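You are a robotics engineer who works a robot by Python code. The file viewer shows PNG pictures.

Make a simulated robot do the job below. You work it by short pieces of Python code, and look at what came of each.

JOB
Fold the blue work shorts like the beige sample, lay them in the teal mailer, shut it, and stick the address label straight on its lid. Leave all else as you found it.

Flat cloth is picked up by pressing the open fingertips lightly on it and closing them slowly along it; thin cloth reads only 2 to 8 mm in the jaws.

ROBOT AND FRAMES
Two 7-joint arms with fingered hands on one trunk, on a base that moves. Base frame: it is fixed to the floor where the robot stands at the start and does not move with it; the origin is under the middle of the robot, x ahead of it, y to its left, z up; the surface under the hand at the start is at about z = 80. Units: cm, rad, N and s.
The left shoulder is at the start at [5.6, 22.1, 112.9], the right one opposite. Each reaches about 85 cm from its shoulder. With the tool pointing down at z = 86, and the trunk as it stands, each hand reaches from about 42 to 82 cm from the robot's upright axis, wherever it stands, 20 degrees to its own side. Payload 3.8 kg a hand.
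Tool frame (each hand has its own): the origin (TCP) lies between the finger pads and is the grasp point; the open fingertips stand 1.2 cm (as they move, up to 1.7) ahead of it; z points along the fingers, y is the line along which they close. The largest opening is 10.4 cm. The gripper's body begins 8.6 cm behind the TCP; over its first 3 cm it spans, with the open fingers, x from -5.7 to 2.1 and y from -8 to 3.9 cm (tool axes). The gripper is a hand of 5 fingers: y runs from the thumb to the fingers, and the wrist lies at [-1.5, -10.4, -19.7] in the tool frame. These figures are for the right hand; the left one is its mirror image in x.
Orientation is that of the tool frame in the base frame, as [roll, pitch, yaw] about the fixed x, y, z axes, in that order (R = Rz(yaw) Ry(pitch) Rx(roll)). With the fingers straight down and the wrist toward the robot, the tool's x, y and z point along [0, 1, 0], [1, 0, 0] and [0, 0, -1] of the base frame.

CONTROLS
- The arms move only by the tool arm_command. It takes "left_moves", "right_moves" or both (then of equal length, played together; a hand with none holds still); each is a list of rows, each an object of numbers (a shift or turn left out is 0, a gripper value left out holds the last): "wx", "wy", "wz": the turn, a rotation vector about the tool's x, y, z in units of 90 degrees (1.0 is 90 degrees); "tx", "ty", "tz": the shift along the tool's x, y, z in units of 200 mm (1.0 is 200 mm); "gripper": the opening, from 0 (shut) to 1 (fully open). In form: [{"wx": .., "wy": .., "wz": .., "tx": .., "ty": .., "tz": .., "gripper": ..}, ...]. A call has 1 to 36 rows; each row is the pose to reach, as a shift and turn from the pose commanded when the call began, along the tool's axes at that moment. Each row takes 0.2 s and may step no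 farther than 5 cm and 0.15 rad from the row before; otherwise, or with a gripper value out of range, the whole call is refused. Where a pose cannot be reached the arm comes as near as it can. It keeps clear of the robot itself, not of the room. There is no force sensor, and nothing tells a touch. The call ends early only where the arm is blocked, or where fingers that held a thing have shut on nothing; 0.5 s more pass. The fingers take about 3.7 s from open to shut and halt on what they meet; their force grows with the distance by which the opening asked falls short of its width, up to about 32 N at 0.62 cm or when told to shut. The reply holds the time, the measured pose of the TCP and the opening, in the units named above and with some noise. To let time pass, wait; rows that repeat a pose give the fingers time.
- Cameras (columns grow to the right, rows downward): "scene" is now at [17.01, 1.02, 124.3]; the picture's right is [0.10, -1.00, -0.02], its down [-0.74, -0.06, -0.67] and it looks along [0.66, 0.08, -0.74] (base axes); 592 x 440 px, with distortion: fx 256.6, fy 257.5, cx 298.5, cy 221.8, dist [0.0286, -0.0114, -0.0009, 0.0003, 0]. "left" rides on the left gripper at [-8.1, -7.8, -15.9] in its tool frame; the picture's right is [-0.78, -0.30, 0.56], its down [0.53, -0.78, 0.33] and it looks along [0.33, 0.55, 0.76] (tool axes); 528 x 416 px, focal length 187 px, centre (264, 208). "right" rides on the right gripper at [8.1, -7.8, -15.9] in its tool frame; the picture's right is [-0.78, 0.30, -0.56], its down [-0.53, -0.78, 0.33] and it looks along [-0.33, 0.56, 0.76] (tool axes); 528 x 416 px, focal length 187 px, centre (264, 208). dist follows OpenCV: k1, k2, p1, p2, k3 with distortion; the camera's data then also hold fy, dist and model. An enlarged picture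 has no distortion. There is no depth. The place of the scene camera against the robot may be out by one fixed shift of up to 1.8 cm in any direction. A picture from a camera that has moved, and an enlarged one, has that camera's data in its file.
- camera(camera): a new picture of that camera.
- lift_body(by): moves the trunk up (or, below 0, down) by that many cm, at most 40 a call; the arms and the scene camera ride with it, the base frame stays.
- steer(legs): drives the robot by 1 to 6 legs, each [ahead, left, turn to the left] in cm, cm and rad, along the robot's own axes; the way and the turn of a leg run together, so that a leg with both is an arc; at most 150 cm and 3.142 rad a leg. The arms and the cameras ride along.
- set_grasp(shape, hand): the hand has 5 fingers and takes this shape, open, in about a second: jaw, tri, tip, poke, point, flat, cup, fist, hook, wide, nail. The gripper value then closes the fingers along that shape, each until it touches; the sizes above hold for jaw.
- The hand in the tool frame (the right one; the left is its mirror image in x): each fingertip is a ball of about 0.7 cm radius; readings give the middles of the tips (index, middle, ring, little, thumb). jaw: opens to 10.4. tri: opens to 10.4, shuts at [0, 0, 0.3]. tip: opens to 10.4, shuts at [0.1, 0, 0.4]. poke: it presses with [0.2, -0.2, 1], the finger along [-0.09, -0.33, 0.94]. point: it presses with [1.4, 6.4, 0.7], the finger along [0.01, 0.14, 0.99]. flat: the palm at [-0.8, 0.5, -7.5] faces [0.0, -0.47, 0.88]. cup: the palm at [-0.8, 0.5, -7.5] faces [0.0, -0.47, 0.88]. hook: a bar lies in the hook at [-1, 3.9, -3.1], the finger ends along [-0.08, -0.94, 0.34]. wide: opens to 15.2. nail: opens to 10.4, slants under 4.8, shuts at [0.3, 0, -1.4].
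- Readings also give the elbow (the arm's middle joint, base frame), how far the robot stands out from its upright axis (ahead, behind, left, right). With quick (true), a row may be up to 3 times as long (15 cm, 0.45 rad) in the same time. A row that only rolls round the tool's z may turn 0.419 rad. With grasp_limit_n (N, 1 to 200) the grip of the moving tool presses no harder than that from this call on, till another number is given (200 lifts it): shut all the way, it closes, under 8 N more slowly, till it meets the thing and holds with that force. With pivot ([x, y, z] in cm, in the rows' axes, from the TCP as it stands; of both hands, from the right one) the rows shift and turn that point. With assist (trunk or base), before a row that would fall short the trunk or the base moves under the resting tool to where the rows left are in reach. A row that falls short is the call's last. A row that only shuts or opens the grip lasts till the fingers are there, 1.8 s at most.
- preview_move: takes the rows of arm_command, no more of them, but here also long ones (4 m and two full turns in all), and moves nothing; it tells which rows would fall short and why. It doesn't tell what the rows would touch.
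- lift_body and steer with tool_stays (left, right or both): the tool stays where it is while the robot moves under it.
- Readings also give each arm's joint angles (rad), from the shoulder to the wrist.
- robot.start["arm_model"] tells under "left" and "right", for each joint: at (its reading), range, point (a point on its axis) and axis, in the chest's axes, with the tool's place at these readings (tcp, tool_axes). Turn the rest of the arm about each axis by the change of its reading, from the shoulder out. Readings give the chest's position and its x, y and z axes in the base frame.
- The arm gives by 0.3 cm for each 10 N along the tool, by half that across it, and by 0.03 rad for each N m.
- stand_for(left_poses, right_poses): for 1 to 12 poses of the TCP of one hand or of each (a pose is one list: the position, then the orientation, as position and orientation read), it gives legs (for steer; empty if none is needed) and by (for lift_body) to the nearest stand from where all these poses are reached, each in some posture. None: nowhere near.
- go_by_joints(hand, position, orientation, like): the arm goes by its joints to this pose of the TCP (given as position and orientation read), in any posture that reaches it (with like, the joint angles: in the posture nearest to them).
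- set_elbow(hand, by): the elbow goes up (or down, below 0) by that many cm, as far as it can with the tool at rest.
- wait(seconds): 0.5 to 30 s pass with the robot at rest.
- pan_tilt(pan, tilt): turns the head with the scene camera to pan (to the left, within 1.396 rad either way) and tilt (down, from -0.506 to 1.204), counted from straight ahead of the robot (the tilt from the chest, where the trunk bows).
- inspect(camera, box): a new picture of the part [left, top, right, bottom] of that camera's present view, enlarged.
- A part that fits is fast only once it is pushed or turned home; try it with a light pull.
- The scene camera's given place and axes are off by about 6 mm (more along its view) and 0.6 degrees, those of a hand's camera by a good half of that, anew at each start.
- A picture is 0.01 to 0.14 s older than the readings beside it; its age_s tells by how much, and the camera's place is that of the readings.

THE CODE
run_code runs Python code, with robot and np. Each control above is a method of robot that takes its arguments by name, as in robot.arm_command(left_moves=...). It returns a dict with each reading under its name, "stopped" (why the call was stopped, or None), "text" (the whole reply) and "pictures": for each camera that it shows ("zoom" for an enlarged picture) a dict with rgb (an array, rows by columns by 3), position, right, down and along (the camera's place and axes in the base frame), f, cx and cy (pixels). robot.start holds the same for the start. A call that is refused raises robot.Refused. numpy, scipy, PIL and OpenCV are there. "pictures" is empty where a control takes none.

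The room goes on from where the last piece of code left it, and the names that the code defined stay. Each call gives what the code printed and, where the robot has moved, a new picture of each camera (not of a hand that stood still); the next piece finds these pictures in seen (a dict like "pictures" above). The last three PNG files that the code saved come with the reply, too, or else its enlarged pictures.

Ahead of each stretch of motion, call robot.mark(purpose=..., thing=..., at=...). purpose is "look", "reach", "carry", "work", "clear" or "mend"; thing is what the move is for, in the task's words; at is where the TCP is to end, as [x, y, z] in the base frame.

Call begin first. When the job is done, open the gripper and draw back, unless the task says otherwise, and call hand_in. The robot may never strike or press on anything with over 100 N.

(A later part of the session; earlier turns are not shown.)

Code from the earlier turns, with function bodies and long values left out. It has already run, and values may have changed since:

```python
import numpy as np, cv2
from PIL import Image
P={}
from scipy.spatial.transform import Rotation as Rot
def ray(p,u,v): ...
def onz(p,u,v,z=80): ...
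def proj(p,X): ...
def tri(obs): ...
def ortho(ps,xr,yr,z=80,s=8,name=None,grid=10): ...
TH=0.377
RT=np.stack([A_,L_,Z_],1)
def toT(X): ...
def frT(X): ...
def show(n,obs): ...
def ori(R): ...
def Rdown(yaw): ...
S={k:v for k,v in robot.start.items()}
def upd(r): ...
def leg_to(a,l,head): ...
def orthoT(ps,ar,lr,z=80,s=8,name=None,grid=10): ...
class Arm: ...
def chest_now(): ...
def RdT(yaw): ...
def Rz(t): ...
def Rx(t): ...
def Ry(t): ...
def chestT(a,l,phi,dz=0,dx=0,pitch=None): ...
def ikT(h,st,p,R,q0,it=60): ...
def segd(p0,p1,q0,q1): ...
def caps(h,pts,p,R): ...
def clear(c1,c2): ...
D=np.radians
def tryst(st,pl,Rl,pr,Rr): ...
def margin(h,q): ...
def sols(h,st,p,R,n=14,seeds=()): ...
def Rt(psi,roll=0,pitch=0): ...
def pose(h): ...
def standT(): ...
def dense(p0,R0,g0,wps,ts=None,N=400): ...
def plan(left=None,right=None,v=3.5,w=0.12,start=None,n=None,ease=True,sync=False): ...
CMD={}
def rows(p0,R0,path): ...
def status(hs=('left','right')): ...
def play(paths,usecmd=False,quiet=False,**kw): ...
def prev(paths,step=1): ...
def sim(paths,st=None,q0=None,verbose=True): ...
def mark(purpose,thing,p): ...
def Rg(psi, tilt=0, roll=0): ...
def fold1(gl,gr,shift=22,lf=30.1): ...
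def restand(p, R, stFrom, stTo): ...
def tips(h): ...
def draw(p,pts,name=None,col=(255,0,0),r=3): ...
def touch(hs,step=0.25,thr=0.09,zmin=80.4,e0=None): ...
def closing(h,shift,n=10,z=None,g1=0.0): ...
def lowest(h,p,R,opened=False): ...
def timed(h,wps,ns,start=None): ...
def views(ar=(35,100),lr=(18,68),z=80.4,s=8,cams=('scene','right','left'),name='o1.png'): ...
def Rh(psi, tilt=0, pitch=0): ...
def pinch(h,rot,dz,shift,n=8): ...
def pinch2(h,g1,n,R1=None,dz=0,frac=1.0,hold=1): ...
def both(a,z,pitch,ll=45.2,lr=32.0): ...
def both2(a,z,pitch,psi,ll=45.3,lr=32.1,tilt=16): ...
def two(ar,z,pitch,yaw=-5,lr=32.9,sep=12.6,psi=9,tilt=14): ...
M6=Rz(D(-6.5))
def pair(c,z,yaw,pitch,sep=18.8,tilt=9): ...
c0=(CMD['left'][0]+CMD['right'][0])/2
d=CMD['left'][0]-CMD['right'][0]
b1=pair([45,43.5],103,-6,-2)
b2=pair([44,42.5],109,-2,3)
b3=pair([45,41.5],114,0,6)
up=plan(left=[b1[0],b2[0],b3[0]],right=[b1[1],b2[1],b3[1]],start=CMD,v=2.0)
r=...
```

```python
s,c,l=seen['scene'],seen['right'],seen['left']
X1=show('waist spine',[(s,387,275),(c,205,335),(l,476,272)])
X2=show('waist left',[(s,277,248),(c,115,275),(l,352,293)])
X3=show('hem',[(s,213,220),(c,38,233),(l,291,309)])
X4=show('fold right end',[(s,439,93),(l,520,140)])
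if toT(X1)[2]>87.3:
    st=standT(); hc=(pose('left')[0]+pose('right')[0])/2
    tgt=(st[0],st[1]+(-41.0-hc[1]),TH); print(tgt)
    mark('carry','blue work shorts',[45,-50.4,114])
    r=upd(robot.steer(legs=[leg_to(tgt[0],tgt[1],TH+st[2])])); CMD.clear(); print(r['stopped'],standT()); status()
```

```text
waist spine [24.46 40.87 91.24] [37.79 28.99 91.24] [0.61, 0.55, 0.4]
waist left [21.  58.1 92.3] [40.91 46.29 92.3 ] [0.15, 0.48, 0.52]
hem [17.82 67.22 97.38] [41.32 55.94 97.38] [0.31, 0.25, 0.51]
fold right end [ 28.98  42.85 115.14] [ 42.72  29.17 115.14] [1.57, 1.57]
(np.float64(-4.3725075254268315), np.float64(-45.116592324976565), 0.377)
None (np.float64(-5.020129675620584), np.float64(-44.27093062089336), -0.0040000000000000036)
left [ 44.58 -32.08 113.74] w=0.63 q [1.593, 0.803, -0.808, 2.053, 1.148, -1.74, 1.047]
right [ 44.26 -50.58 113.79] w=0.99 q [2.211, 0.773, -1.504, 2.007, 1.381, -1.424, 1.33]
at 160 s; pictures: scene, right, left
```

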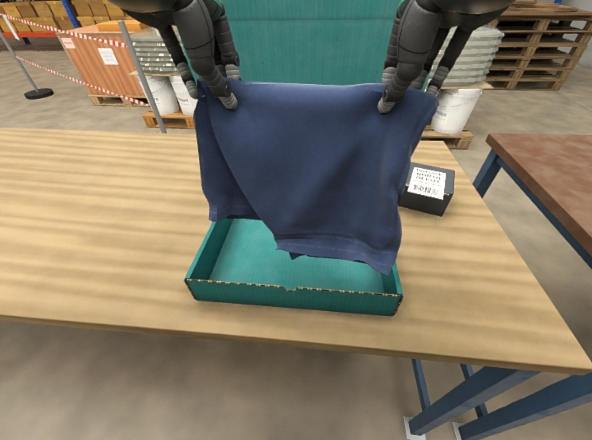

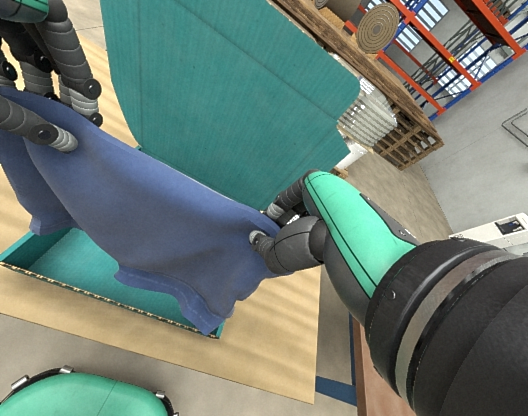

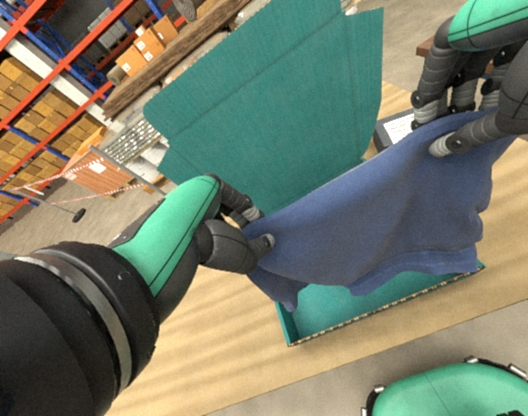

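```python
P['s13'],P['r13'],P['l13']=seen['scene'],seen['right'],seen['left']
P['L1']=robot.inspect(camera='left',box=[125,0,405,220])['pictures']['zoom']
P['R1']=robot.inspect(camera='right',box=[90,0,370,220])['pictures']['zoom']
P['S1']=robot.inspect(camera='scene',box=[170,180,420,330])['pictures']['zoom']
```

```text
at 161 s; pictures: 279_zoom.png, 280_zoom.png, 281_zoom.png
```

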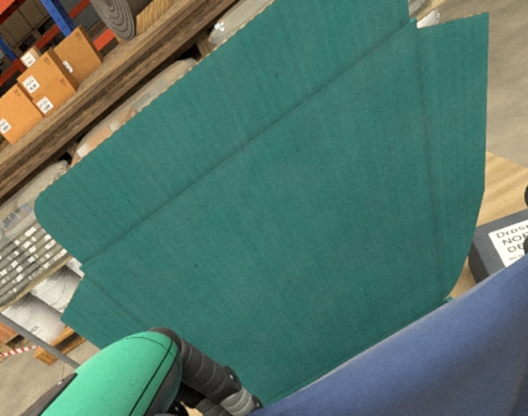

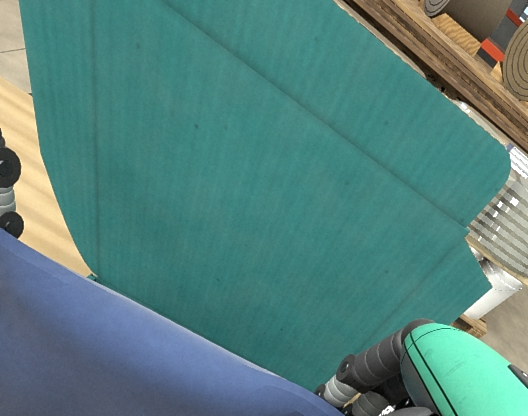

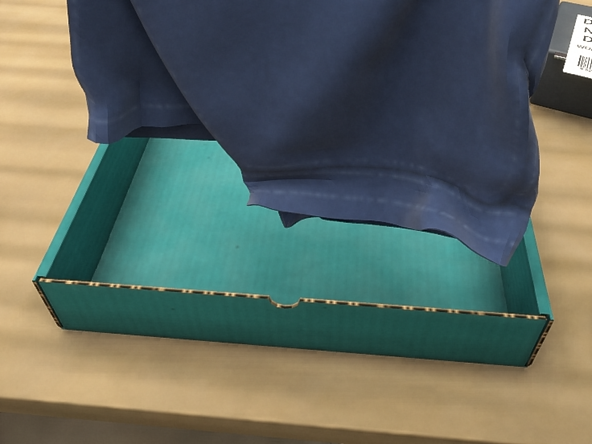

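```python
Image.fromarray(np.hstack([orthoT(P[k],(30,76),(-64,-14),z=86.1,s=9,grid=5) for k in ('s13','r13','l13')])).save('o1.png')
show('FL top',[(P['s13'],185,279),(P['l13'],288,346),(P['r13'],0,262)])
show('FR top',[(P['s13'],403,296),(P['l13'],485,266),(P['r13'],219,337)])
```

```text
FL top [41.98 -5.13 85.62] [ 37.14 -20.22  85.62] [0.42, 0.54, 0.22]
FR top [ 56.42 -40.3   84.67] [ 37.63 -58.24  84.67] [0.47, 0.4, 0.58]
at 161 s; pictures: o1.png
```

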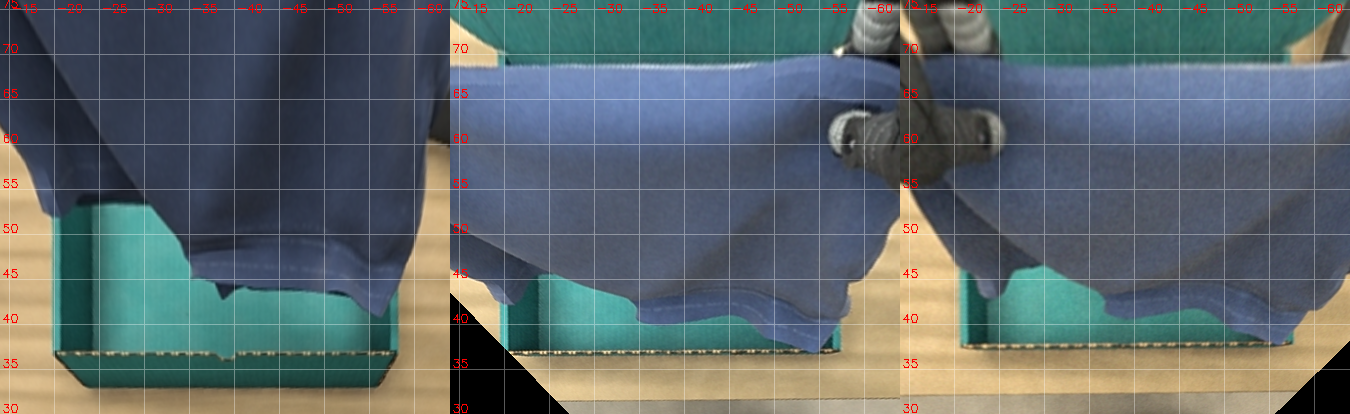

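```python
LC=-39.6
bs=[pair([46.6,LC],108.5,0,0),pair([46.7,LC],103,0,-4),pair([49.2,LC],96.7,0,-6),pair([54,LC],92.2,0,-4)]
dn=plan(left=[b[0] for b in bs],right=[b[1] for b in bs],v=1.6)
sim(dn); r=robot.preview_move(**{h+'_moves':rows(*pose(h),dn[h]) for h in dn}); print(r['text'].split('left fingertips')[0])
if 'short' not in r['text']:
    mark('carry','blue work shorts',[63.7,-49,83]); r=play(dn)
    Image.fromarray(robot.inspect(camera='scene',box=[175,160,415,330])['pictures']['zoom']['rgb']).save('o2.png')
```

```text
worst {'left': 0.01, 'right': 0.01} margin {'left': 0.27, 'right': 0.53} clear 1.6 elbow z {'left': 104, 'right': 115} {'left': [1.27, 0.77, -1.01, 1.74, 0.94, -1.35, 0.89], 'right': [1.85, 0.59, -1.73, 1.65, 1.18, -1.08, 1.25]}
every row is in reach

left [ 54.03 -30.29  92.25] w=0.63 err=[ 0.03 -0.09  0.05] rot=[-0.001 -0.002  0.002] q [1.258, 0.768, -0.995, 1.744, 0.932, -1.353, 0.887]
right [ 53.98 -49.04  92.25] w=0.7 err=[-0.02 -0.04  0.05] rot=[-0.002  0.002 -0.003] q [1.834, 0.586, -1.723, 1.655, 1.166, -1.098, 1.257]
at 165 s; pictures: scene, right, left, o2.png
```

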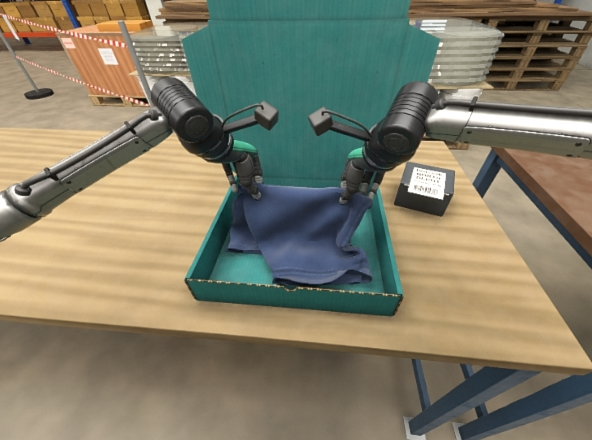

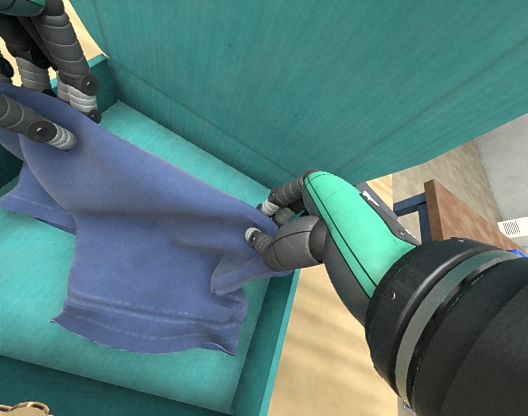

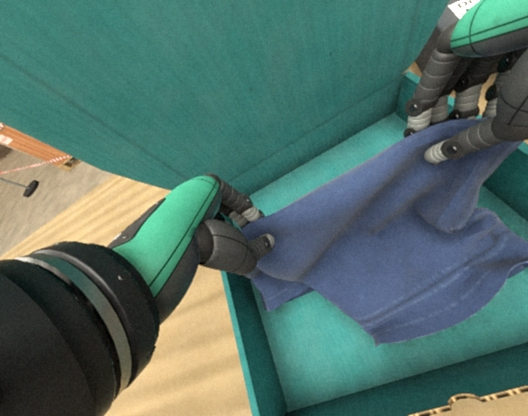

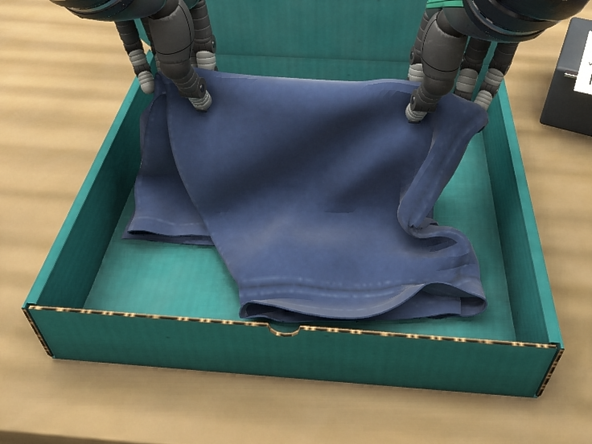

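```python
s,c,l=seen['scene'],seen['right'],seen['left']; P['s14'],P['r14'],P['l14']=s,c,l
Image.fromarray(np.hstack([orthoT(x,(30,76),(-64,-14),z=80.5,s=9,grid=5) for x in (s,c,l)])).save('o1.png')
show('floor BL',[(c,118,101),(P['z8'],304,360)])
print(toT(onz(c,118,101,80.3)),toT(onz(l,394,112,80.3)),toT(onz(l,282,392,80.3)),toT(onz(c,231,412,80.3)))
```

```text
floor BL [70.92  3.44 82.22] [ 67.21 -22.91  82.22] [0.42, 0.42]
[ 69.12 -21.13  80.3 ] [ 68.91 -55.46  80.3 ] [ 39.66 -21.74  80.3 ] [ 37.46 -56.63  80.3 ]
at 165 s; pictures: o1.png
```

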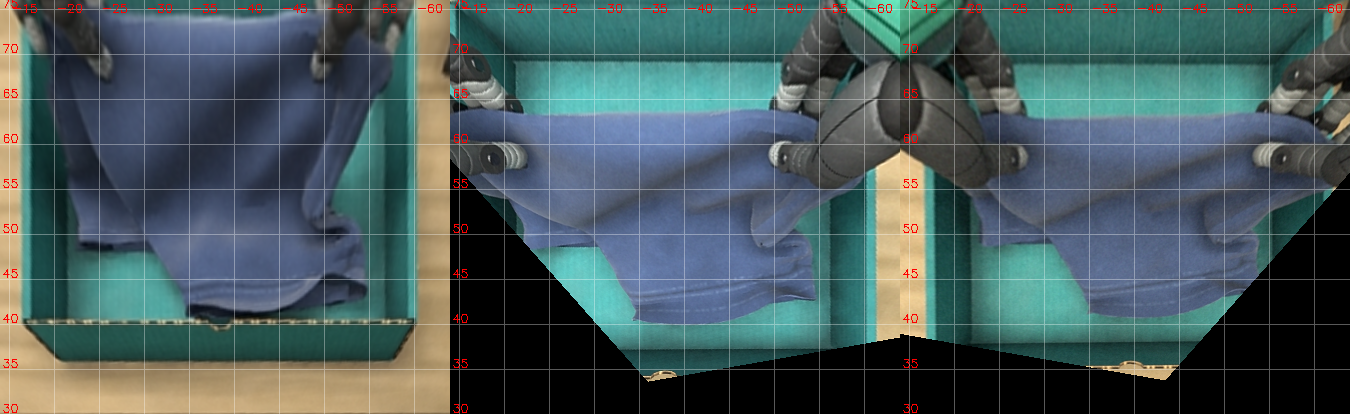

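```python
bs=[pair([59.5,LC],87.5,1,3),pair([64.2,LC],83.1,2.5,10)]
dn=plan(left=[b[0] for b in bs],right=[b[1] for b in bs],start=CMD,sync=True,v=1.4)
print(bs[-1][0][0],bs[-1][1][0])
sim(dn); r=robot.preview_move(**{h+'_moves':rows(*CMD[h],dn[h]) for h in dn}); print(r['text'].split('left fingertips')[0])
if 'short' not in r['text']:
    r=play(dn,usecmd=True)
    ps=views(ar=(30,76),lr=(-64,-14),z=81,s=9)
    Image.fromarray(robot.inspect(camera='scene',box=[175,160,415,330])['pictures']['zoom']['rgb']).save('o2.png')
```

```text
[ 63.78997776 -30.20894672  83.1       ] [ 64.61002224 -48.99105328  83.1       ]
worst {'left': 0.01, 'right': 0.02} margin {'left': 0.66, 'right': 0.77} clear 1.8 elbow z {'left': 100, 'right': 109} {'left': [1.16, 0.6, -1.08, 1.4, 0.59, -0.92, 0.92], 'right': [1.63, 0.41, -1.8, 1.24, 0.83, -0.7, 1.26]}
every row is in reach

left [ 63.76 -30.23  83.19] w=0.63 err=[-0.03 -0.03  0.09] rot=[ 0.005  0.002 -0.   ] q [1.161, 0.609, -1.089, 1.403, 0.592, -0.923, 0.916]
right [ 64.53 -49.05  83.19] w=0.67 err=[-0.08 -0.06  0.09] rot=[0.003 0.004 0.001] q [1.627, 0.414, -1.792, 1.25, 0.831, -0.707, 1.269]
at 168 s; pictures: scene, right, left, o1.png, o2.png
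```

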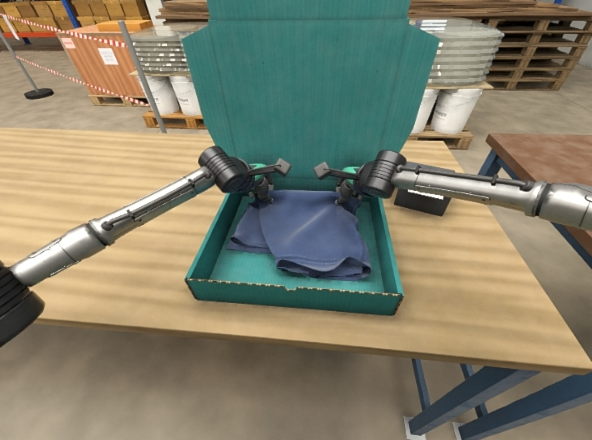

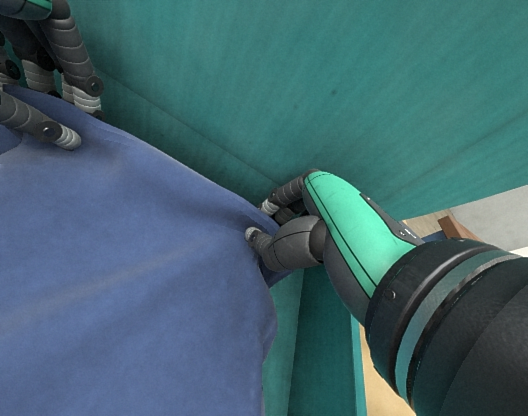

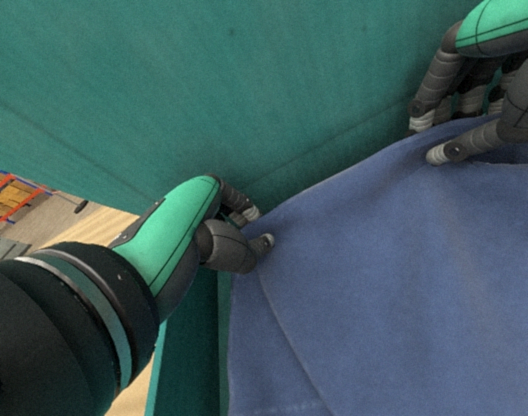

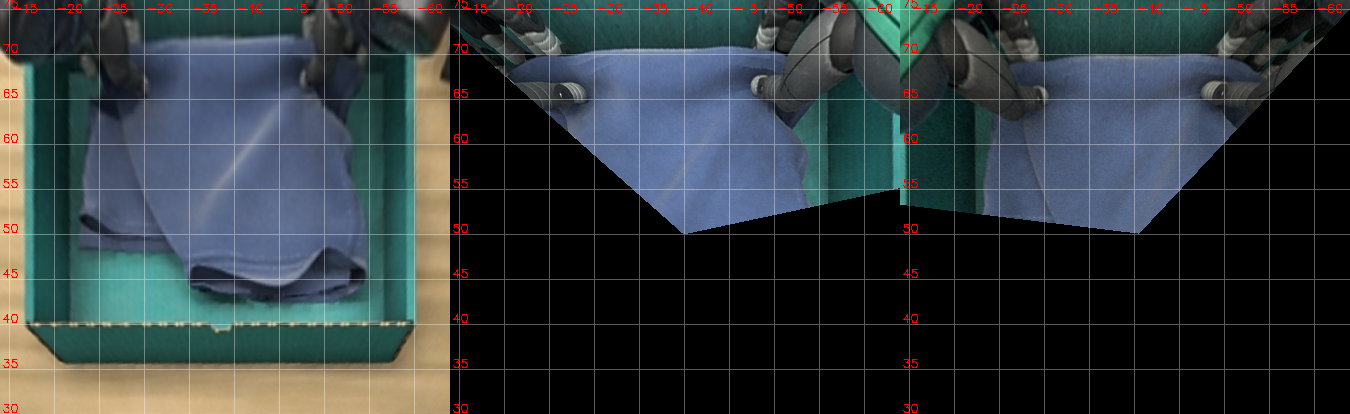

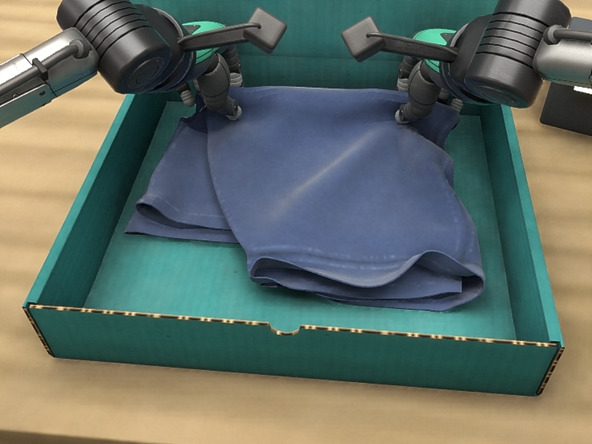

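```python
bs=[pair([64.2,LC],83.6,2,17),pair([64.2,LC],87.5,1,17),pair([60,LC],96,0,14,sep=26)]
wl=[(*b[0],0.35) for b in bs]; wr=[(*b[1],0.35) for b in bs]; ns=[7,4,4]
sw={'left':timed('left',wl,ns),'right':timed('right',wr,ns)}
mark('clear','blue work shorts',bs[-1][1][0]); r=play(sw,usecmd=True)
ps=views(ar=(30,76),lr=(-64,-14),z=81,s=9)
Image.fromarray(robot.inspect(camera='scene',box=[175,160,415,330])['pictures']['zoom']['rgb']).save('o2.png')
```

```text
left [ 60.02 -26.63  96.17] w=3.57 err=[ 0.02 -0.03  0.17] rot=[ 0.003  0.001 -0.002] q [1.253, 0.848, -0.981, 1.733, 0.766, -1.082, 0.857]
right [ 60.05 -52.72  96.07] w=3.4 err=[ 0.05 -0.12  0.07] rot=[-0.001 -0.001  0.003] q [1.845, 0.682, -1.738, 1.681, 0.85, -0.934, 1.332]
at 173 s; pictures: scene, right, left, o1.png, o2.png
```

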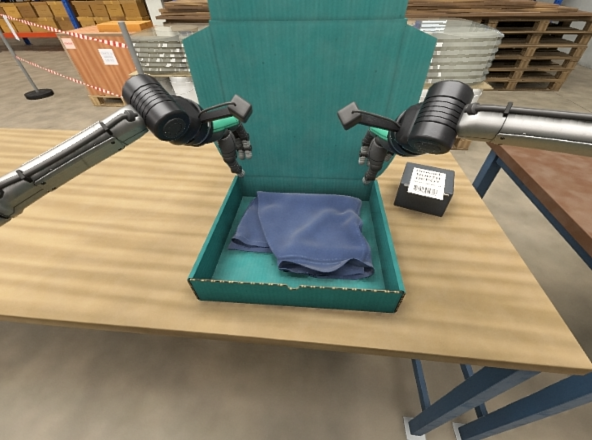

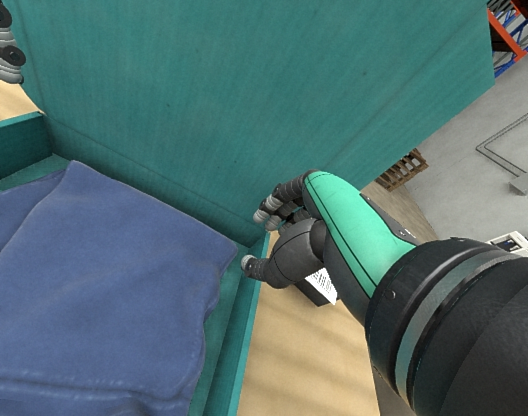

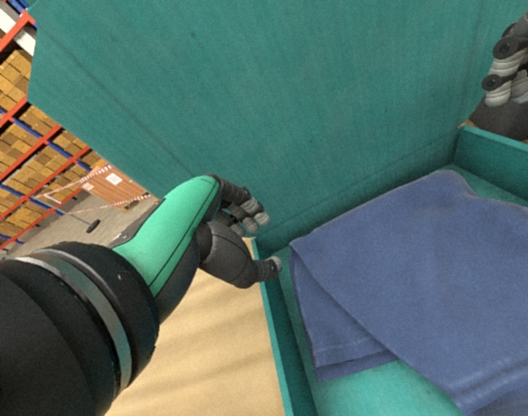

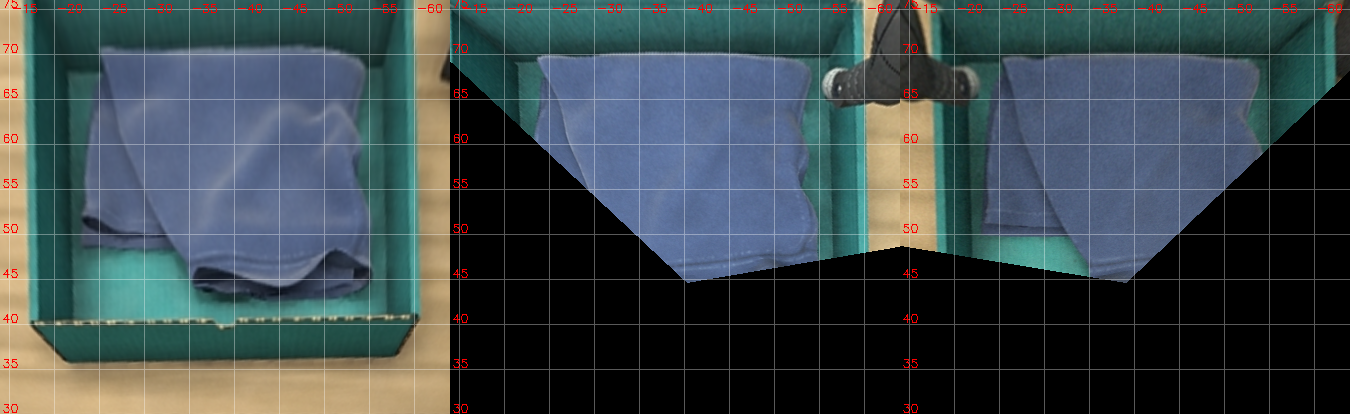

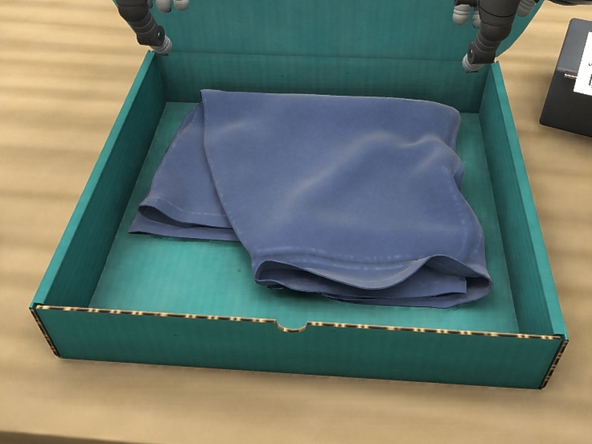

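```python
P['s15'],P['r15'],P['l15']=ps
P['a']=robot.inspect(camera='right',box=[0,140,300,416])['pictures']['zoom']
P['b']=robot.inspect(camera='left',box=[260,150,528,416])['pictures']['zoom']
P['c']=robot.inspect(camera='scene',box=[220,180,385,290])['pictures']['zoom']
```

```text
at 173 s; pictures: 299_zoom.png, 300_zoom.png, 301_zoom.png
```

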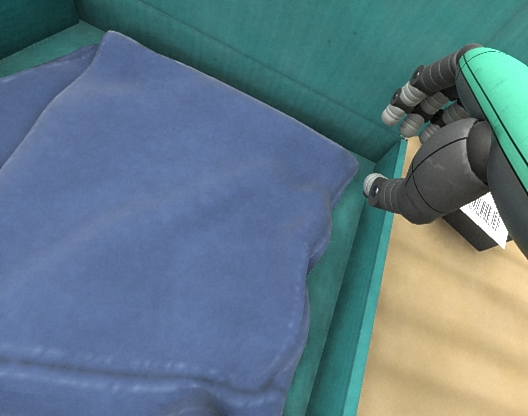

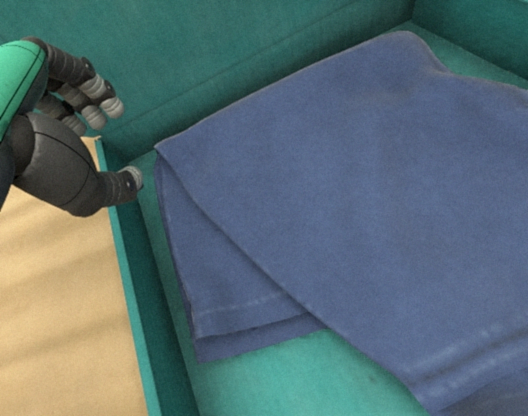

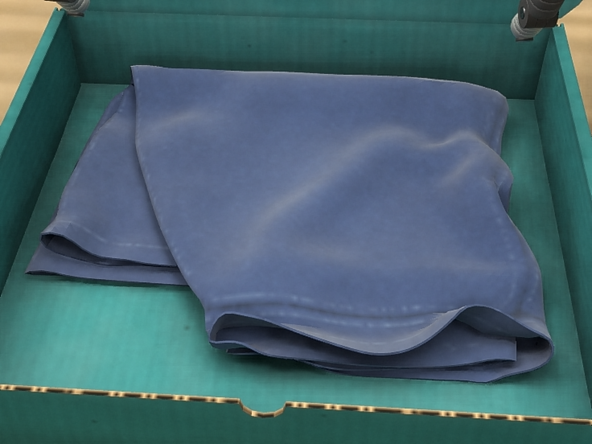

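```python
show('fold L top',[(P['a'],108,32),(P['b'],155,146),(P['c'],132,67)])
show('hem corner',[(P['b'],197,363),(P['c'],26,272)])
show('fold R',[(P['a'],356,160),(P['b'],410,33),(P['c'],504,96)])
show('wrinkle',[(P['a'],330,197),(P['b'],447,73),(P['c'],500,157)])
print('lid (before the box shifted)')
show('lid TR',[(P['L1'],416,19),(P['R1'],469,229),(P['s14'],407,22)])
show('lid TL',[(P['L1'],80,268),(P['s14'],209,22),(P['z6'],225,239)])
show('flapR top',[(P['L1'],489,12),(P['R1'],492,287),(P['s14'],439,40)])
show('flapL top',[(P['L1'],61,320),(P['s14'],182,39),(P['z6'],76,326)])
show('hinge L',[(P['R1'],97,277),(P['z8'],265,296),(P['r14'],106,56)])
show('hinge R',[(P['L1'],447,299),(P['l14'],404,71),(P['z7'],100,258)])
show('flapR kink',[(P['L1'],484,190),(P['s14'],427,85)])
```

```text
fold L top [72.33  0.67 83.37] [ 67.49 -26.    83.37] [0.23, 0.17, 0.28]
hem corner [54.73 -2.32 79.15] [ 50.04 -22.3   79.15] [0.04, 0.04]
fold R [ 83.34 -24.93  81.14] [ 68.31 -53.86  81.14] [0.43, 0.39, 0.45]
wrinkle [ 78.72 -26.1   79.37] [ 63.59 -53.25  79.37] [0.7, 0.1, 0.66]
lid (before the box shifted)
lid TR [ 85.92 -26.62 118.61] [ 70.08 -56.38 118.61] [0.48, 0.27, 0.3]
lid TL [ 72.06   4.88 119.08] [ 68.79 -21.99 119.08] [0.47, 0.17, 0.33]
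flapR top [ 88.24 -32.25 115.79] [ 70.17 -62.46 115.79] [0.53, 0.06, 0.56]
flapL top [ 69.91  10.33 116.35] [ 68.8  -16.13 116.35] [0.59, 0.37, 0.23]
hinge L [71.86  5.36 87.66] [ 68.79 -21.47  87.66] [0.28, 0.39, 0.19]
hinge R [ 84.79 -26.85  87.29] [ 68.95 -56.18  87.29] [0.26, 0.51, 0.61]
flapR kink [ 75.44 -31.11 110.82] [ 58.69 -56.7  110.82] [2.85, 2.85]
at 173 s; pictures: none, as the robot has not moved
```

```python
P['S2']=robot.inspect(camera='scene',box=[165,0,455,215])['pictures']['zoom']
def onplane(p,u,v,X0,n):
    o,d=ray(p,u,v); o=RT.T@o; d=RT.T@d; return o+d*np.dot(np.array(X0)-o,n)/np.dot(d,n)
def rect(p,O,U,V,ur,vr,s=12,grid=2):
    us=np.arange(ur[0],ur[1],1/s); vs=np.arange(vr[1],vr[0],-1/s); UU,VV=np.meshgrid(us,vs)
    G=(np.array(O)+UU[...,None]*np.array(U)+VV[...,None]*np.array(V))@RT.T
    uv=proj(p,G).astype(np.float32); im=cv2.remap(np.ascontiguousarray(p['rgb']),uv[...,0],uv[...,1],cv2.INTER_CUBIC)
    ov=im.copy()
    for u in range(int(np.ceil(ur[0]/grid))*grid,int(ur[1])+1,grid):
        c=int((u-ur[0])*s); cv2.line(ov,(c,0),(c,im.shape[0]),(255,255,255),1)
        if u%(2*grid)==0: cv2.putText(im,str(u),(c+1,10),0,0.35,(255,0,0),1); cv2.putText(ov,str(u),(c+1,10),0,0.35,(255,0,0),1)
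    for v in range(int(np.ceil(vr[0]/grid))*grid,int(vr[1])+1,grid):
        r=int((vr[1]-v)*s); cv2.line(ov,(0,r),(im.shape[1],r),(255,255,255),1); cv2.putText(im,str(v),(1,r-1),0,0.35,(255,0,0),1); cv2.putText(ov,str(v),(1,r-1),0,0.35,(255,0,0),1)
    return cv2.addWeighted(im,0.75,ov,0.25,0)
ims=[rect(P[k],[69.4,0,0],[0,-1,0],[0,0,1],(12,66),(82,128),s=11) for k in ('l13','r13')]
Image.fromarray(np.hstack(ims)).save('o1.png')
Image.fromarray(P['S2']['rgb']).save('o2.png')
ims=[rect(P[k],[69.8,0,0],[0,-1,0],[0,0,1],(12,66),(82,128),s=8) for k in ('l15','S2','r15')]
Image.fromarray(np.hstack(ims)).save('o3.png')
```

```text
at 173 s; pictures: o1.png, o2.png, o3.png
```

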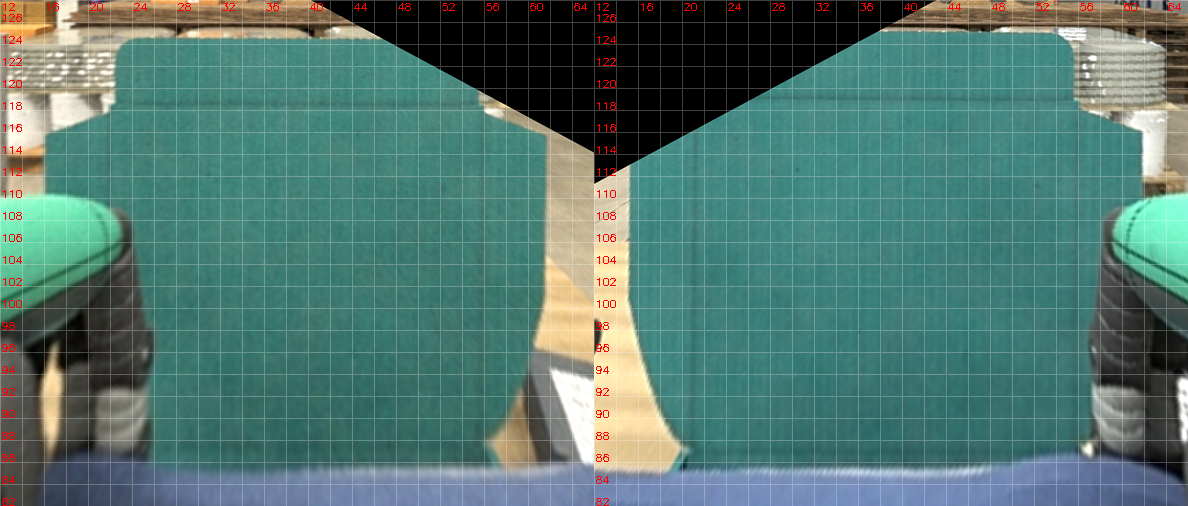

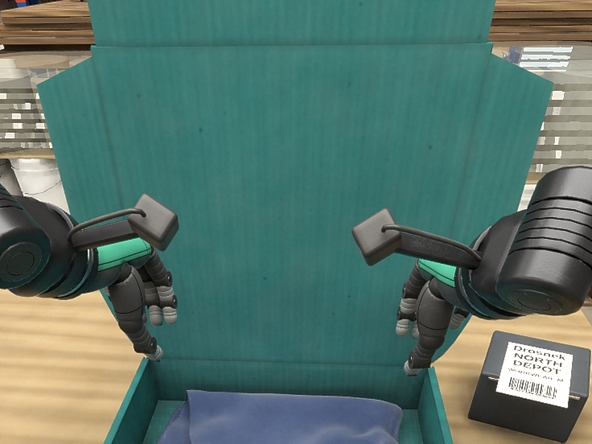

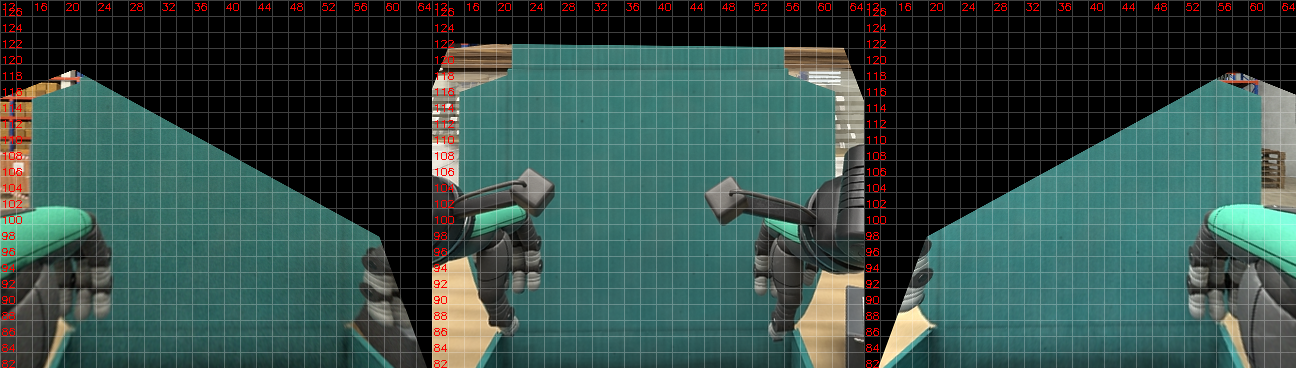

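```python
def tipsT(h,g):
    w=10.37*g; sx=1 if h=='right' else -1; yf=w/2+0.73
    return {'index':np.array([0.6*sx,yf,0.4]),'middle':np.array([-1.1*sx,yf,0.38]),'ring':np.array([-2.78*sx,yf+0.08,0.0]),'thumb':np.array([0,-yf-0.03,0.28])}
def gofD(Dd): return float(np.clip((Dd-1.49)/10.37,0,1))
def tuckpose(Pp,Qq,l,h='right',yaw=0.0):
    # Pp: finger tips (a,z); Qq: thumb tip (a,z)
    d=np.array(Pp)-np.array(Qq); Dd=np.linalg.norm(d); pitch=np.degrees(np.arctan2(d[1],d[0]))
    R=Rz(yaw)@Rh(0,0,pitch); m=(np.array(Pp)+np.array(Qq))/2
    return (np.array([m[0],l,m[1]])-R[:,2]*0.33,R,gofD(Dd))
K0=np.array([69.9,118.8]); K1=K0+[-2.5,-0.1]; LT=-41
tA=tuckpose(K0+[2.5,4.5],K0+[-3.3,-2.4],LT)
tH=(tA[0]+[-0.5,0,4.0],tA[1],tA[2])
tk=[tuckpose(K1+[1.2,4.4],K1+[-0.9,-2.6],LT),tuckpose(K1+[-2.3,3.9],K1+[-0.9,-3.8],LT),tuckpose(K1+[-3.7,2.45],K1+[-0.9,-5.3],LT),tuckpose(K1+[-4.4,0.3],K1+[-1.5,-7.7],LT),tuckpose(K1+[-4.0,-1.8],K1+[-1.4,-9.2],LT)]
for t in [tH,tA]+tk: print(np.round(t[0],1),round(np.degrees(np.arctan2(t[1][0,2],-t[1][2,2]))),round(t[2],2))
pr_=plan(right=[([57,-50,108],Rh(0,5,30),0.55),([60,-43,121],Rh(0,0,45),0.7),tH,tA]+tk,start=CMD)
q,log=sim(pr_); print(len(pr_['right']))
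def Rside(h,gam,delta):
    # hand pointing ahead (heading gam towards the outside>0), pitched down by delta, thumb outside
    if h=='left': return Rdown(D(gam-90))@Ry(D(90-delta))
    return Rdown(D(90-gam))@Ry(D(-(90-delta)))
for delta in (20,35,50):
    for h,lc,sg in(('left',-21.7,1),('right',-56.2,-1)):
        wps=[([66,lc+sg*3,108],Rside(h,-40,delta)),([67,lc+sg*1,108],Rside(h,-15,delta)),([65,lc-sg*1.5,108],Rside(h,35,delta))]
        pp=plan(**{h:wps},start=CMD); print(delta,h,end=' '); sim(pp)
```

```text
[ 68.7 -41.  124.1] 50 0.73
[ 69.2 -41.  120.1] 50 0.73
[ 67.2 -41.  119.7] 73 0.56
[ 65.5 -41.  118.7] 100 0.61
[ 64.8 -41.  117.2] 110 0.65
[ 64.1 -41.  114.9] 110 0.68
[ 64.4 -41.  113.1] 109 0.61
Traceback (most recent call last):
  File "code90", line 16, in <module>
    pr_=plan(right=[([57,-50,108],Rh(0,5,30),0.55),([60,-43,121],Rh(0,0,45),0.7),tH,tA]+tk,start=CMD)
  File "code16", line 24, in plan
    ds[h]=dense(p0,R0,GR[h],wp,ts)
          ~~~~~^^^^^^^^^^^^^^^^^^^
  File "code16", line 16, in dense
    return u,PchipInterpolator(ts,ps)(u),Slerp(ts,Rs)(u),np.interp(u,ts,gs)
                                         ~~~~~~~~~~~~^^^
ValueError: Interpolation times must be within the range [0.0, 0.9999999999999998], both inclusive.
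at 173 s; pictures: none, as the robot has not moved
```

```python
_dense=dense
def dense(p0,R0,g0,wps,ts=None,N=400):
    if ts is None:
        ps=np.array([p0]+[w[0] for w in wps],float); Rs=Rot.from_matrix([R0]+[w[1] for w in wps])
        d=np.maximum(np.linalg.norm(np.diff(ps,axis=0),axis=1),30*(Rs[:-1].inv()*Rs[1:]).magnitude())+1e-3
        ts=np.r_[0,np.cumsum(d)]/d.sum()
    ts=np.array(ts,float); ts[-1]=1.0
    return _dense(p0,R0,g0,wps,ts,N)
pr_=plan(right=[([57,-50,108],Rh(0,5,30),0.55),([60,-43,121],Rh(0,0,45),0.7),tH,tA]+tk,start=CMD)
q,log=sim(pr_); print(len(pr_['right']))
r=robot.preview_move(right_moves=rows(*CMD['right'],pr_['right'])); print(r['text'].split('right fingertips')[0])
def Rside(h,gam,delta):
    # hand pointing ahead (heading gam towards the outside>0), pitched down by delta, thumb outside
    if h=='left': return Rdown(D(gam-90))@Ry(D(90-delta))
    return Rdown(D(90-gam))@Ry(D(-(90-delta)))
for delta in (20,35,50):
    for h,lc,sg in(('left',-21.7,1),('right',-56.2,-1)):
        wps=[([66,lc+sg*3,108],Rside(h,-40,delta)),([67,lc+sg*1,108],Rside(h,-15,delta)),([65,lc-sg*1.5,108],Rside(h,35,delta))]
        pp=plan(**{h:wps},start=CMD); print(delta,h,end=' '); sim(pp)
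```

```text
worst {'right': 0.01} margin {'right': 0.36} clear 99.0 elbow z {'right': 110} {'right': [1.7, 0.03, -2.08, 1.03, -0.86, -1.64, 2.32]}
24
every row is in reach

20 left worst {'left': 22.47} margin {'left': 0.03} clear 99.0 elbow z {'left': 105} {'left': [1.91, -0.06, -1.59, 0.06, 1.42, -0.72, -1.14]}
20 right worst {'right': 0.02} margin {'right': 0.07} clear 99.0 elbow z {'right': 115} {'right': [2.06, 0.56, -1.88, 1.67, 0.5, -0.96, 0.21]}
35 left worst {'left': 2.72} margin {'left': 0.22} clear 99.0 elbow z {'left': 105} {'left': [1.42, 0.74, -0.93, 1.64, 0.71, -1.1, -0.51]}
35 right worst {'right': 0.02} margin {'right': 0.35} clear 99.0 elbow z {'right': 112} {'right': [2.12, 0.55, -1.87, 1.56, 0.9, -0.87, 0.07]}
50 left worst {'left': 5.79} margin {'left': 0.14} clear 99.0 elbow z {'left': 105} {'left': [1.42, 0.61, -0.74, 1.45, 0.88, -1.28, -0.64]}
50 right worst {'right': 12.28} margin {'right': 0.03} clear 99.0 elbow z {'right': 114} {'right': [1.99, -0.16, -1.67, 0.06, 1.75, -1.07, -0.96]}
at 173 s; pictures: scene
```

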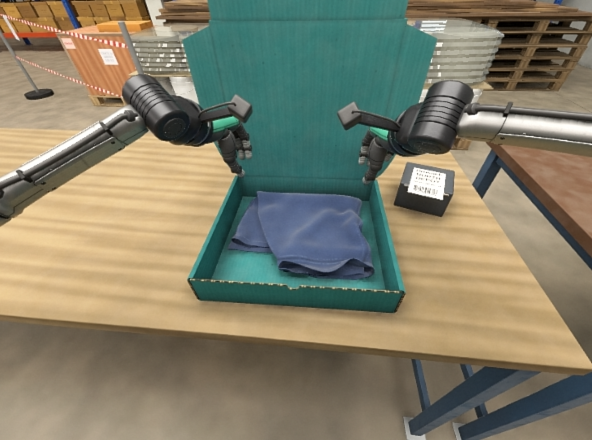

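```python
pa=plan(right=[([57,-50,107],Rh(0,5,28),0.5),([60,-43.5,121.5],Rh(0,0,45),0.7),(tH[0]+[-0.3,0,0.4],tH[1],tH[2])],
        left=[([57,-22,101],Rg(-35,10),0.45),([55,-15,105],Rside('left',0,60),0.6),([55,-11,107],Rside('left',-20,38),0.65)],start=CMD,sync=True,v=3.2)
sim(pa); r=robot.preview_move(**{h+'_moves':rows(*CMD[h],pa[h]) for h in pa}); print(len(pa['left']),r['text'].split('left fingertips')[0])
if 'short' not in r['text']:
    mark('reach','mailer lid tuck flap',tH[0]); r=play(pa,usecmd=True)
    upd(robot.pan_tilt(pan=0.08,tilt=0.3)); print(tips('right'))
```

```text
worst {'left': 0.0, 'right': 0.01} margin {'left': 0.65, 'right': 0.58} clear 9.1 elbow z {'left': 105, 'right': 115} {'left': [1.23, 1.12, -0.63, 1.36, 2.11, -1.36, -2.07], 'right': [2.12, 0.17, -1.65, 1.19, 0.5, -1.04, 1.38]}
21 every row is in reach

left [ 55.03 -11.11 107.11] w=6.8 err=[ 0.03 -0.11  0.11] rot=[ 0.001 -0.003 -0.001] q [1.223, 1.112, -0.614, 1.356, 2.103, -1.372, -2.073]
right [ 68.47 -41.1  124.54] w=7.62 err=[ 0.02 -0.1   0.08] rot=[ 0.001  0.001 -0.001] q [2.115, 0.175, -1.639, 1.196, 0.496, -1.045, 1.382]
[[ 71.53 -40.52 127.59]
 [ 71.74 -42.29 127.75]
 [ 71.34 -43.92 127.91]
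 [ 70.23 -45.37 128.68]
 [ 65.83 -41.1  120.94]]
at 178 s; pictures: scene, right, left
```

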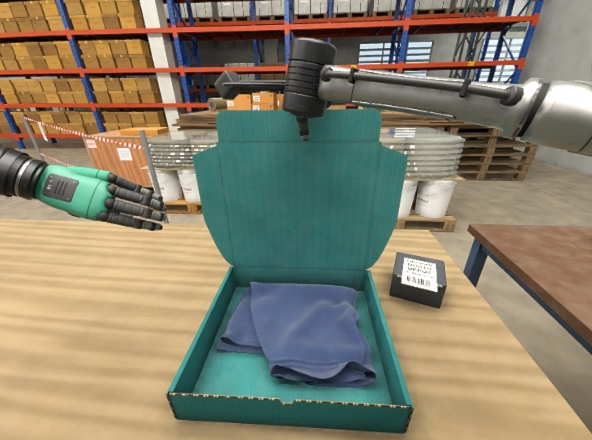

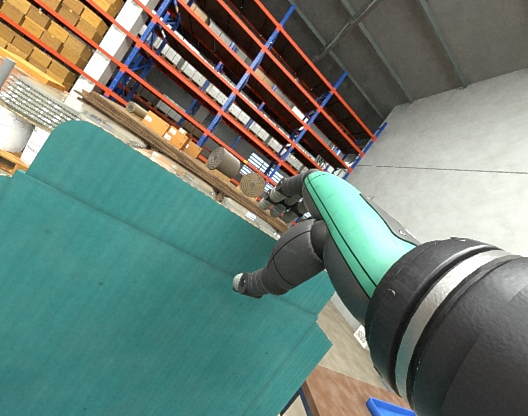

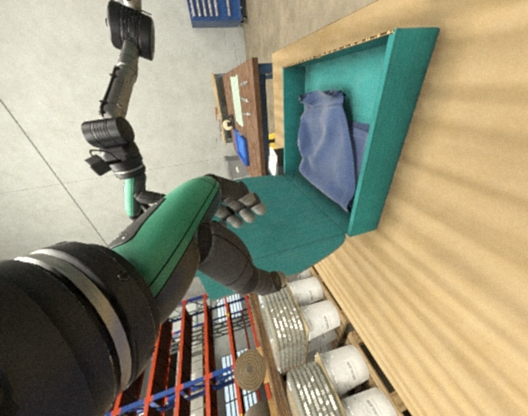

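```python
s,c,l=seen['scene'],seen['right'],seen['left']; P['s16'],P['r16'],P['l16']=s,c,l
show('TL',[(s,217,142),(c,17,171)])
show('TR',[(s,381,142),(c,316,319)])
show('flapR top',[(s,409,154),(c,332,343)])
show('flapL top',[(s,193,153),(l,211,299)])
show('hinge L',[(s,231,266),(l,348,236)])
show('FL top',[(s,167,393),(l,396,29)])
print('thumb in scene',proj(s,frT(tips('right')[4])),'left tips',proj(s,frT(tips('left').T).T))
P['a']=robot.inspect(camera='left',box=[90,130,260,310])['pictures']['zoom']
P['b']=robot.inspect(camera='scene',box=[130,90,430,240])['pictures']['zoom']
```

```text
TL [ 72.89   5.66 119.23] [ 69.86 -21.57 119.23] [0.03, 0.03]
TR [ 86.9  -26.38 118.77] [ 71.08 -56.51 118.77] [0.27, 0.27]
flapR top [ 89.54 -32.06 116.2 ] [ 71.45 -62.77 116.2 ] [0.28, 0.28]
flapL top [ 70.59  10.66 116.25] [ 69.56 -16.08 116.25] [0.71, 0.71]
hinge L [71.94  6.37 87.07] [ 69.23 -20.56  87.07] [0.05, 0.05]
FL top [42.21 -5.96 86.96] [ 37.05 -21.08  86.96] [0.61, 0.61]
thumb in scene [306.28487678 136.59915869] left tips [[161.02294297 228.97480836]
 [162.98761016 220.36265968]
 [165.11404375 210.65473776]
 [161.57174517 201.42871525]
 [130.83796443 218.26481167]]
at 178 s; pictures: 309_zoom.png, 310_zoom.png
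```

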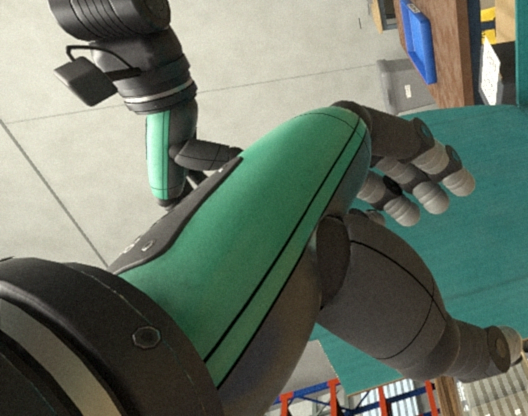

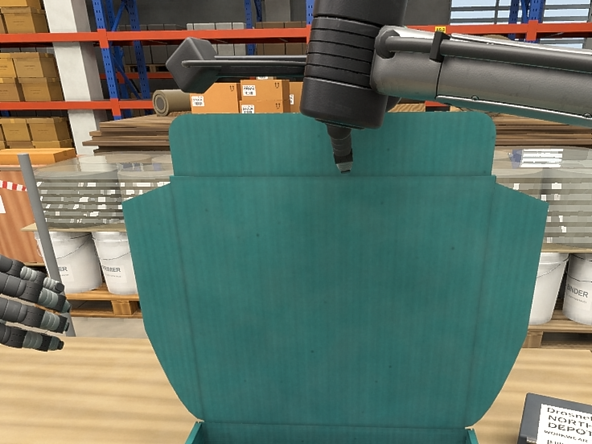

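```python
K0=np.array([70.3,119.0]); K1=K0+[-2.3,-0.1]; YB=D(2)
tp=lambda a,b: tuckpose(a,b,LT,yaw=YB)
tA=tp(K0+[2.7,4.3],K0+[-3.1,-2.5])
tk=[tp(K1+[1.2,4.2],K1+[-0.9,-2.7]),tp(K1+[-2.2,3.8],K1+[-0.9,-3.9]),tp(K1+[-3.6,2.4],K1+[-0.9,-5.4]),tp(K1+[-4.3,0.3],K1+[-1.5,-7.7]),tp(K1+[-3.9,-1.8],K1+[-1.4,-9.2])]
pp={'right':timed('right',[(tA[0]+[0,0,3.2],tA[1],tA[2]),tA]+tk[:3],[2,3,5,6,3])}
mark('work','mailer lid tuck flap',tk[2][0]); r=play(pp,usecmd=True); print(tips('right'))
P['b']=robot.inspect(camera='scene',box=[170,90,440,290])['pictures']['zoom']
```

```text
right [ 65.35 -41.16 117.75] w=7.11 err=[-0.09 -0.15  0.46] rot=[-0.     0.001 -0.004] q [1.742, 0.084, -1.988, 1.072, -0.892, -1.539, 2.306]
[[ 64.26 -40.69 122.1 ]
 [ 64.39 -42.26 121.77]
 [ 64.07 -44.08 121.64]
 [ 62.65 -45.53 121.67]
 [ 67.04 -41.1  113.86]]
at 183 s; pictures: scene, right, 312_zoom.png
```

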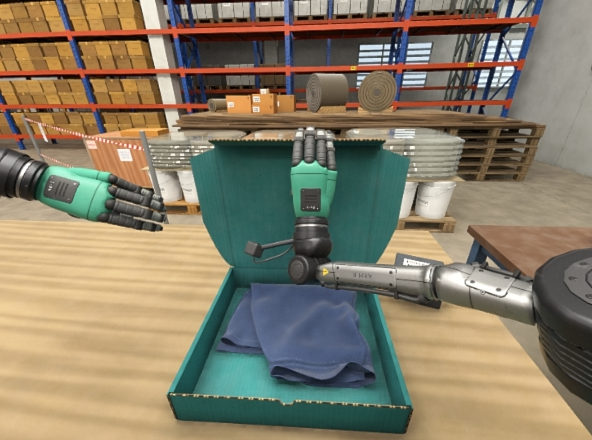

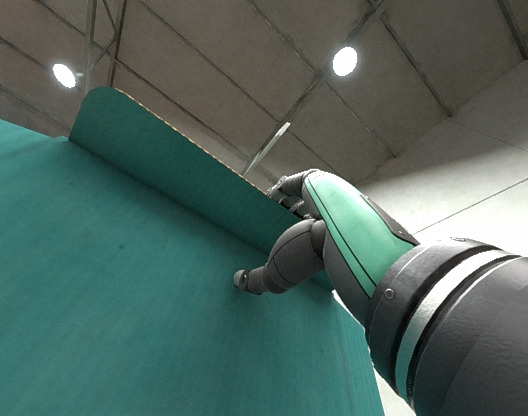

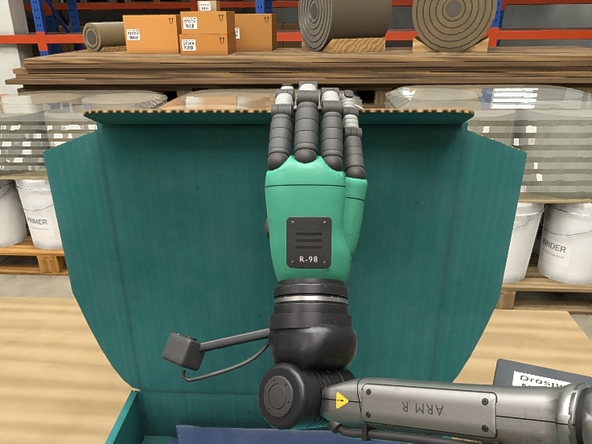

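```python
print(S['chest position'],S['right_fingertips'])
s,c=seen['scene'],seen['right']
show('TL',[(s,214,145),(c,68,139)])
show('tuck edge L',[(s,209,141),(c,105,86)])
print(r['text'])
```

```text
[13.05, -42.8, 113.72] [[0.5, 4.46, 0.4], [-1.07, 4.12, 0.37], [-2.88, 4.12, -0.03], [-4.29, 4.63, -1.4], [0.0, -4.23, 0.33]]
TL [ 71.03   4.53 119.36] [ 67.71 -21.94 119.36] [0.33, 0.33]
tuck edge L [ 66.5    1.41 120.97] [ 62.35 -23.17 120.97] [0.22, 0.22]
time: 182.7
left_position: [55.17, 9.91, 107.26]
left_orientation: [-3.139, -0.909, 0.026]
left_gripper_width: 6.8
left_shape: jaw
left_fingertips: [[-0.6, 4.11, 0.49], [1.0, 4.06, 0.33], [2.81, 4.13, 0.02], [4.19, 3.99, -1.2], [-0.06, -4.1, 0.3]]
left_joint angles: [1.223, 1.112, -0.616, 1.354, 2.101, -1.37, -2.073]
left_elbow: [12.31, 8.01, 108.2]
right_position: [75.91, -14.21, 117.75]
right_orientation: [1.239, 0.0, 1.979]
right_gripper_width: 7.11
right_shape: jaw
right_fingertips: [[0.5, 4.46, 0.4], [-1.07, 4.12, 0.37], [-2.88, 4.12, -0.03], [-4.29, 4.63, -1.4], [0.0, -4.23, 0.33]]
right_joint angles: [1.742, 0.084, -1.988, 1.072, -0.892, -1.539, 2.306]
right_elbow: [52.09, -50.91, 112.3]
right joints allow a turn about the tool's z of: [1.222, -4.712]
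trunk travel left (down, up): [-21.0, 24.7]
robot x, y, heading: [11.63, -43.0, 0.373]
stands out: [73.0, 39.0, 54.0, 34.0]
chest position: [13.05, -42.8, 113.72]
chest axes: [[0.9188, 0.3618, -0.1579], [-0.3664, 0.9305, -0.0001], [0.1468, 0.0579, 0.9875]]
head pan, tilt: [0.08, 0.298]
at 183 s; pictures: none, as the robot has not moved
```

```python
pp={'right':timed('right',[tk[3],(tk[4][0]+[0,0,-0.4],tk[4][1],tk[4][2])],[3,3])}
pp['right']+=[pp['right'][-1]]
r=play(pp,usecmd=True); print(tips('right'))
s=robot.camera(camera='scene')['pictures']['scene']; c=robot.camera(camera='right')['pictures']['right']
```

```text
right [ 64.97 -41.08 113.28] w=6.23 err=[-0.07 -0.07  0.39] rot=[ 0.    -0.002 -0.002] q [1.672, 0.051, -2.035, 1.018, -0.909, -1.595, 2.346]
[[ 64.02 -40.49 117.31]
 [ 64.03 -42.18 117.3 ]
 [ 63.71 -44.01 117.17]
 [ 62.72 -45.43 116.88]
 [ 66.53 -40.97 109.63]]
at 185 s; pictures: scene, right
```

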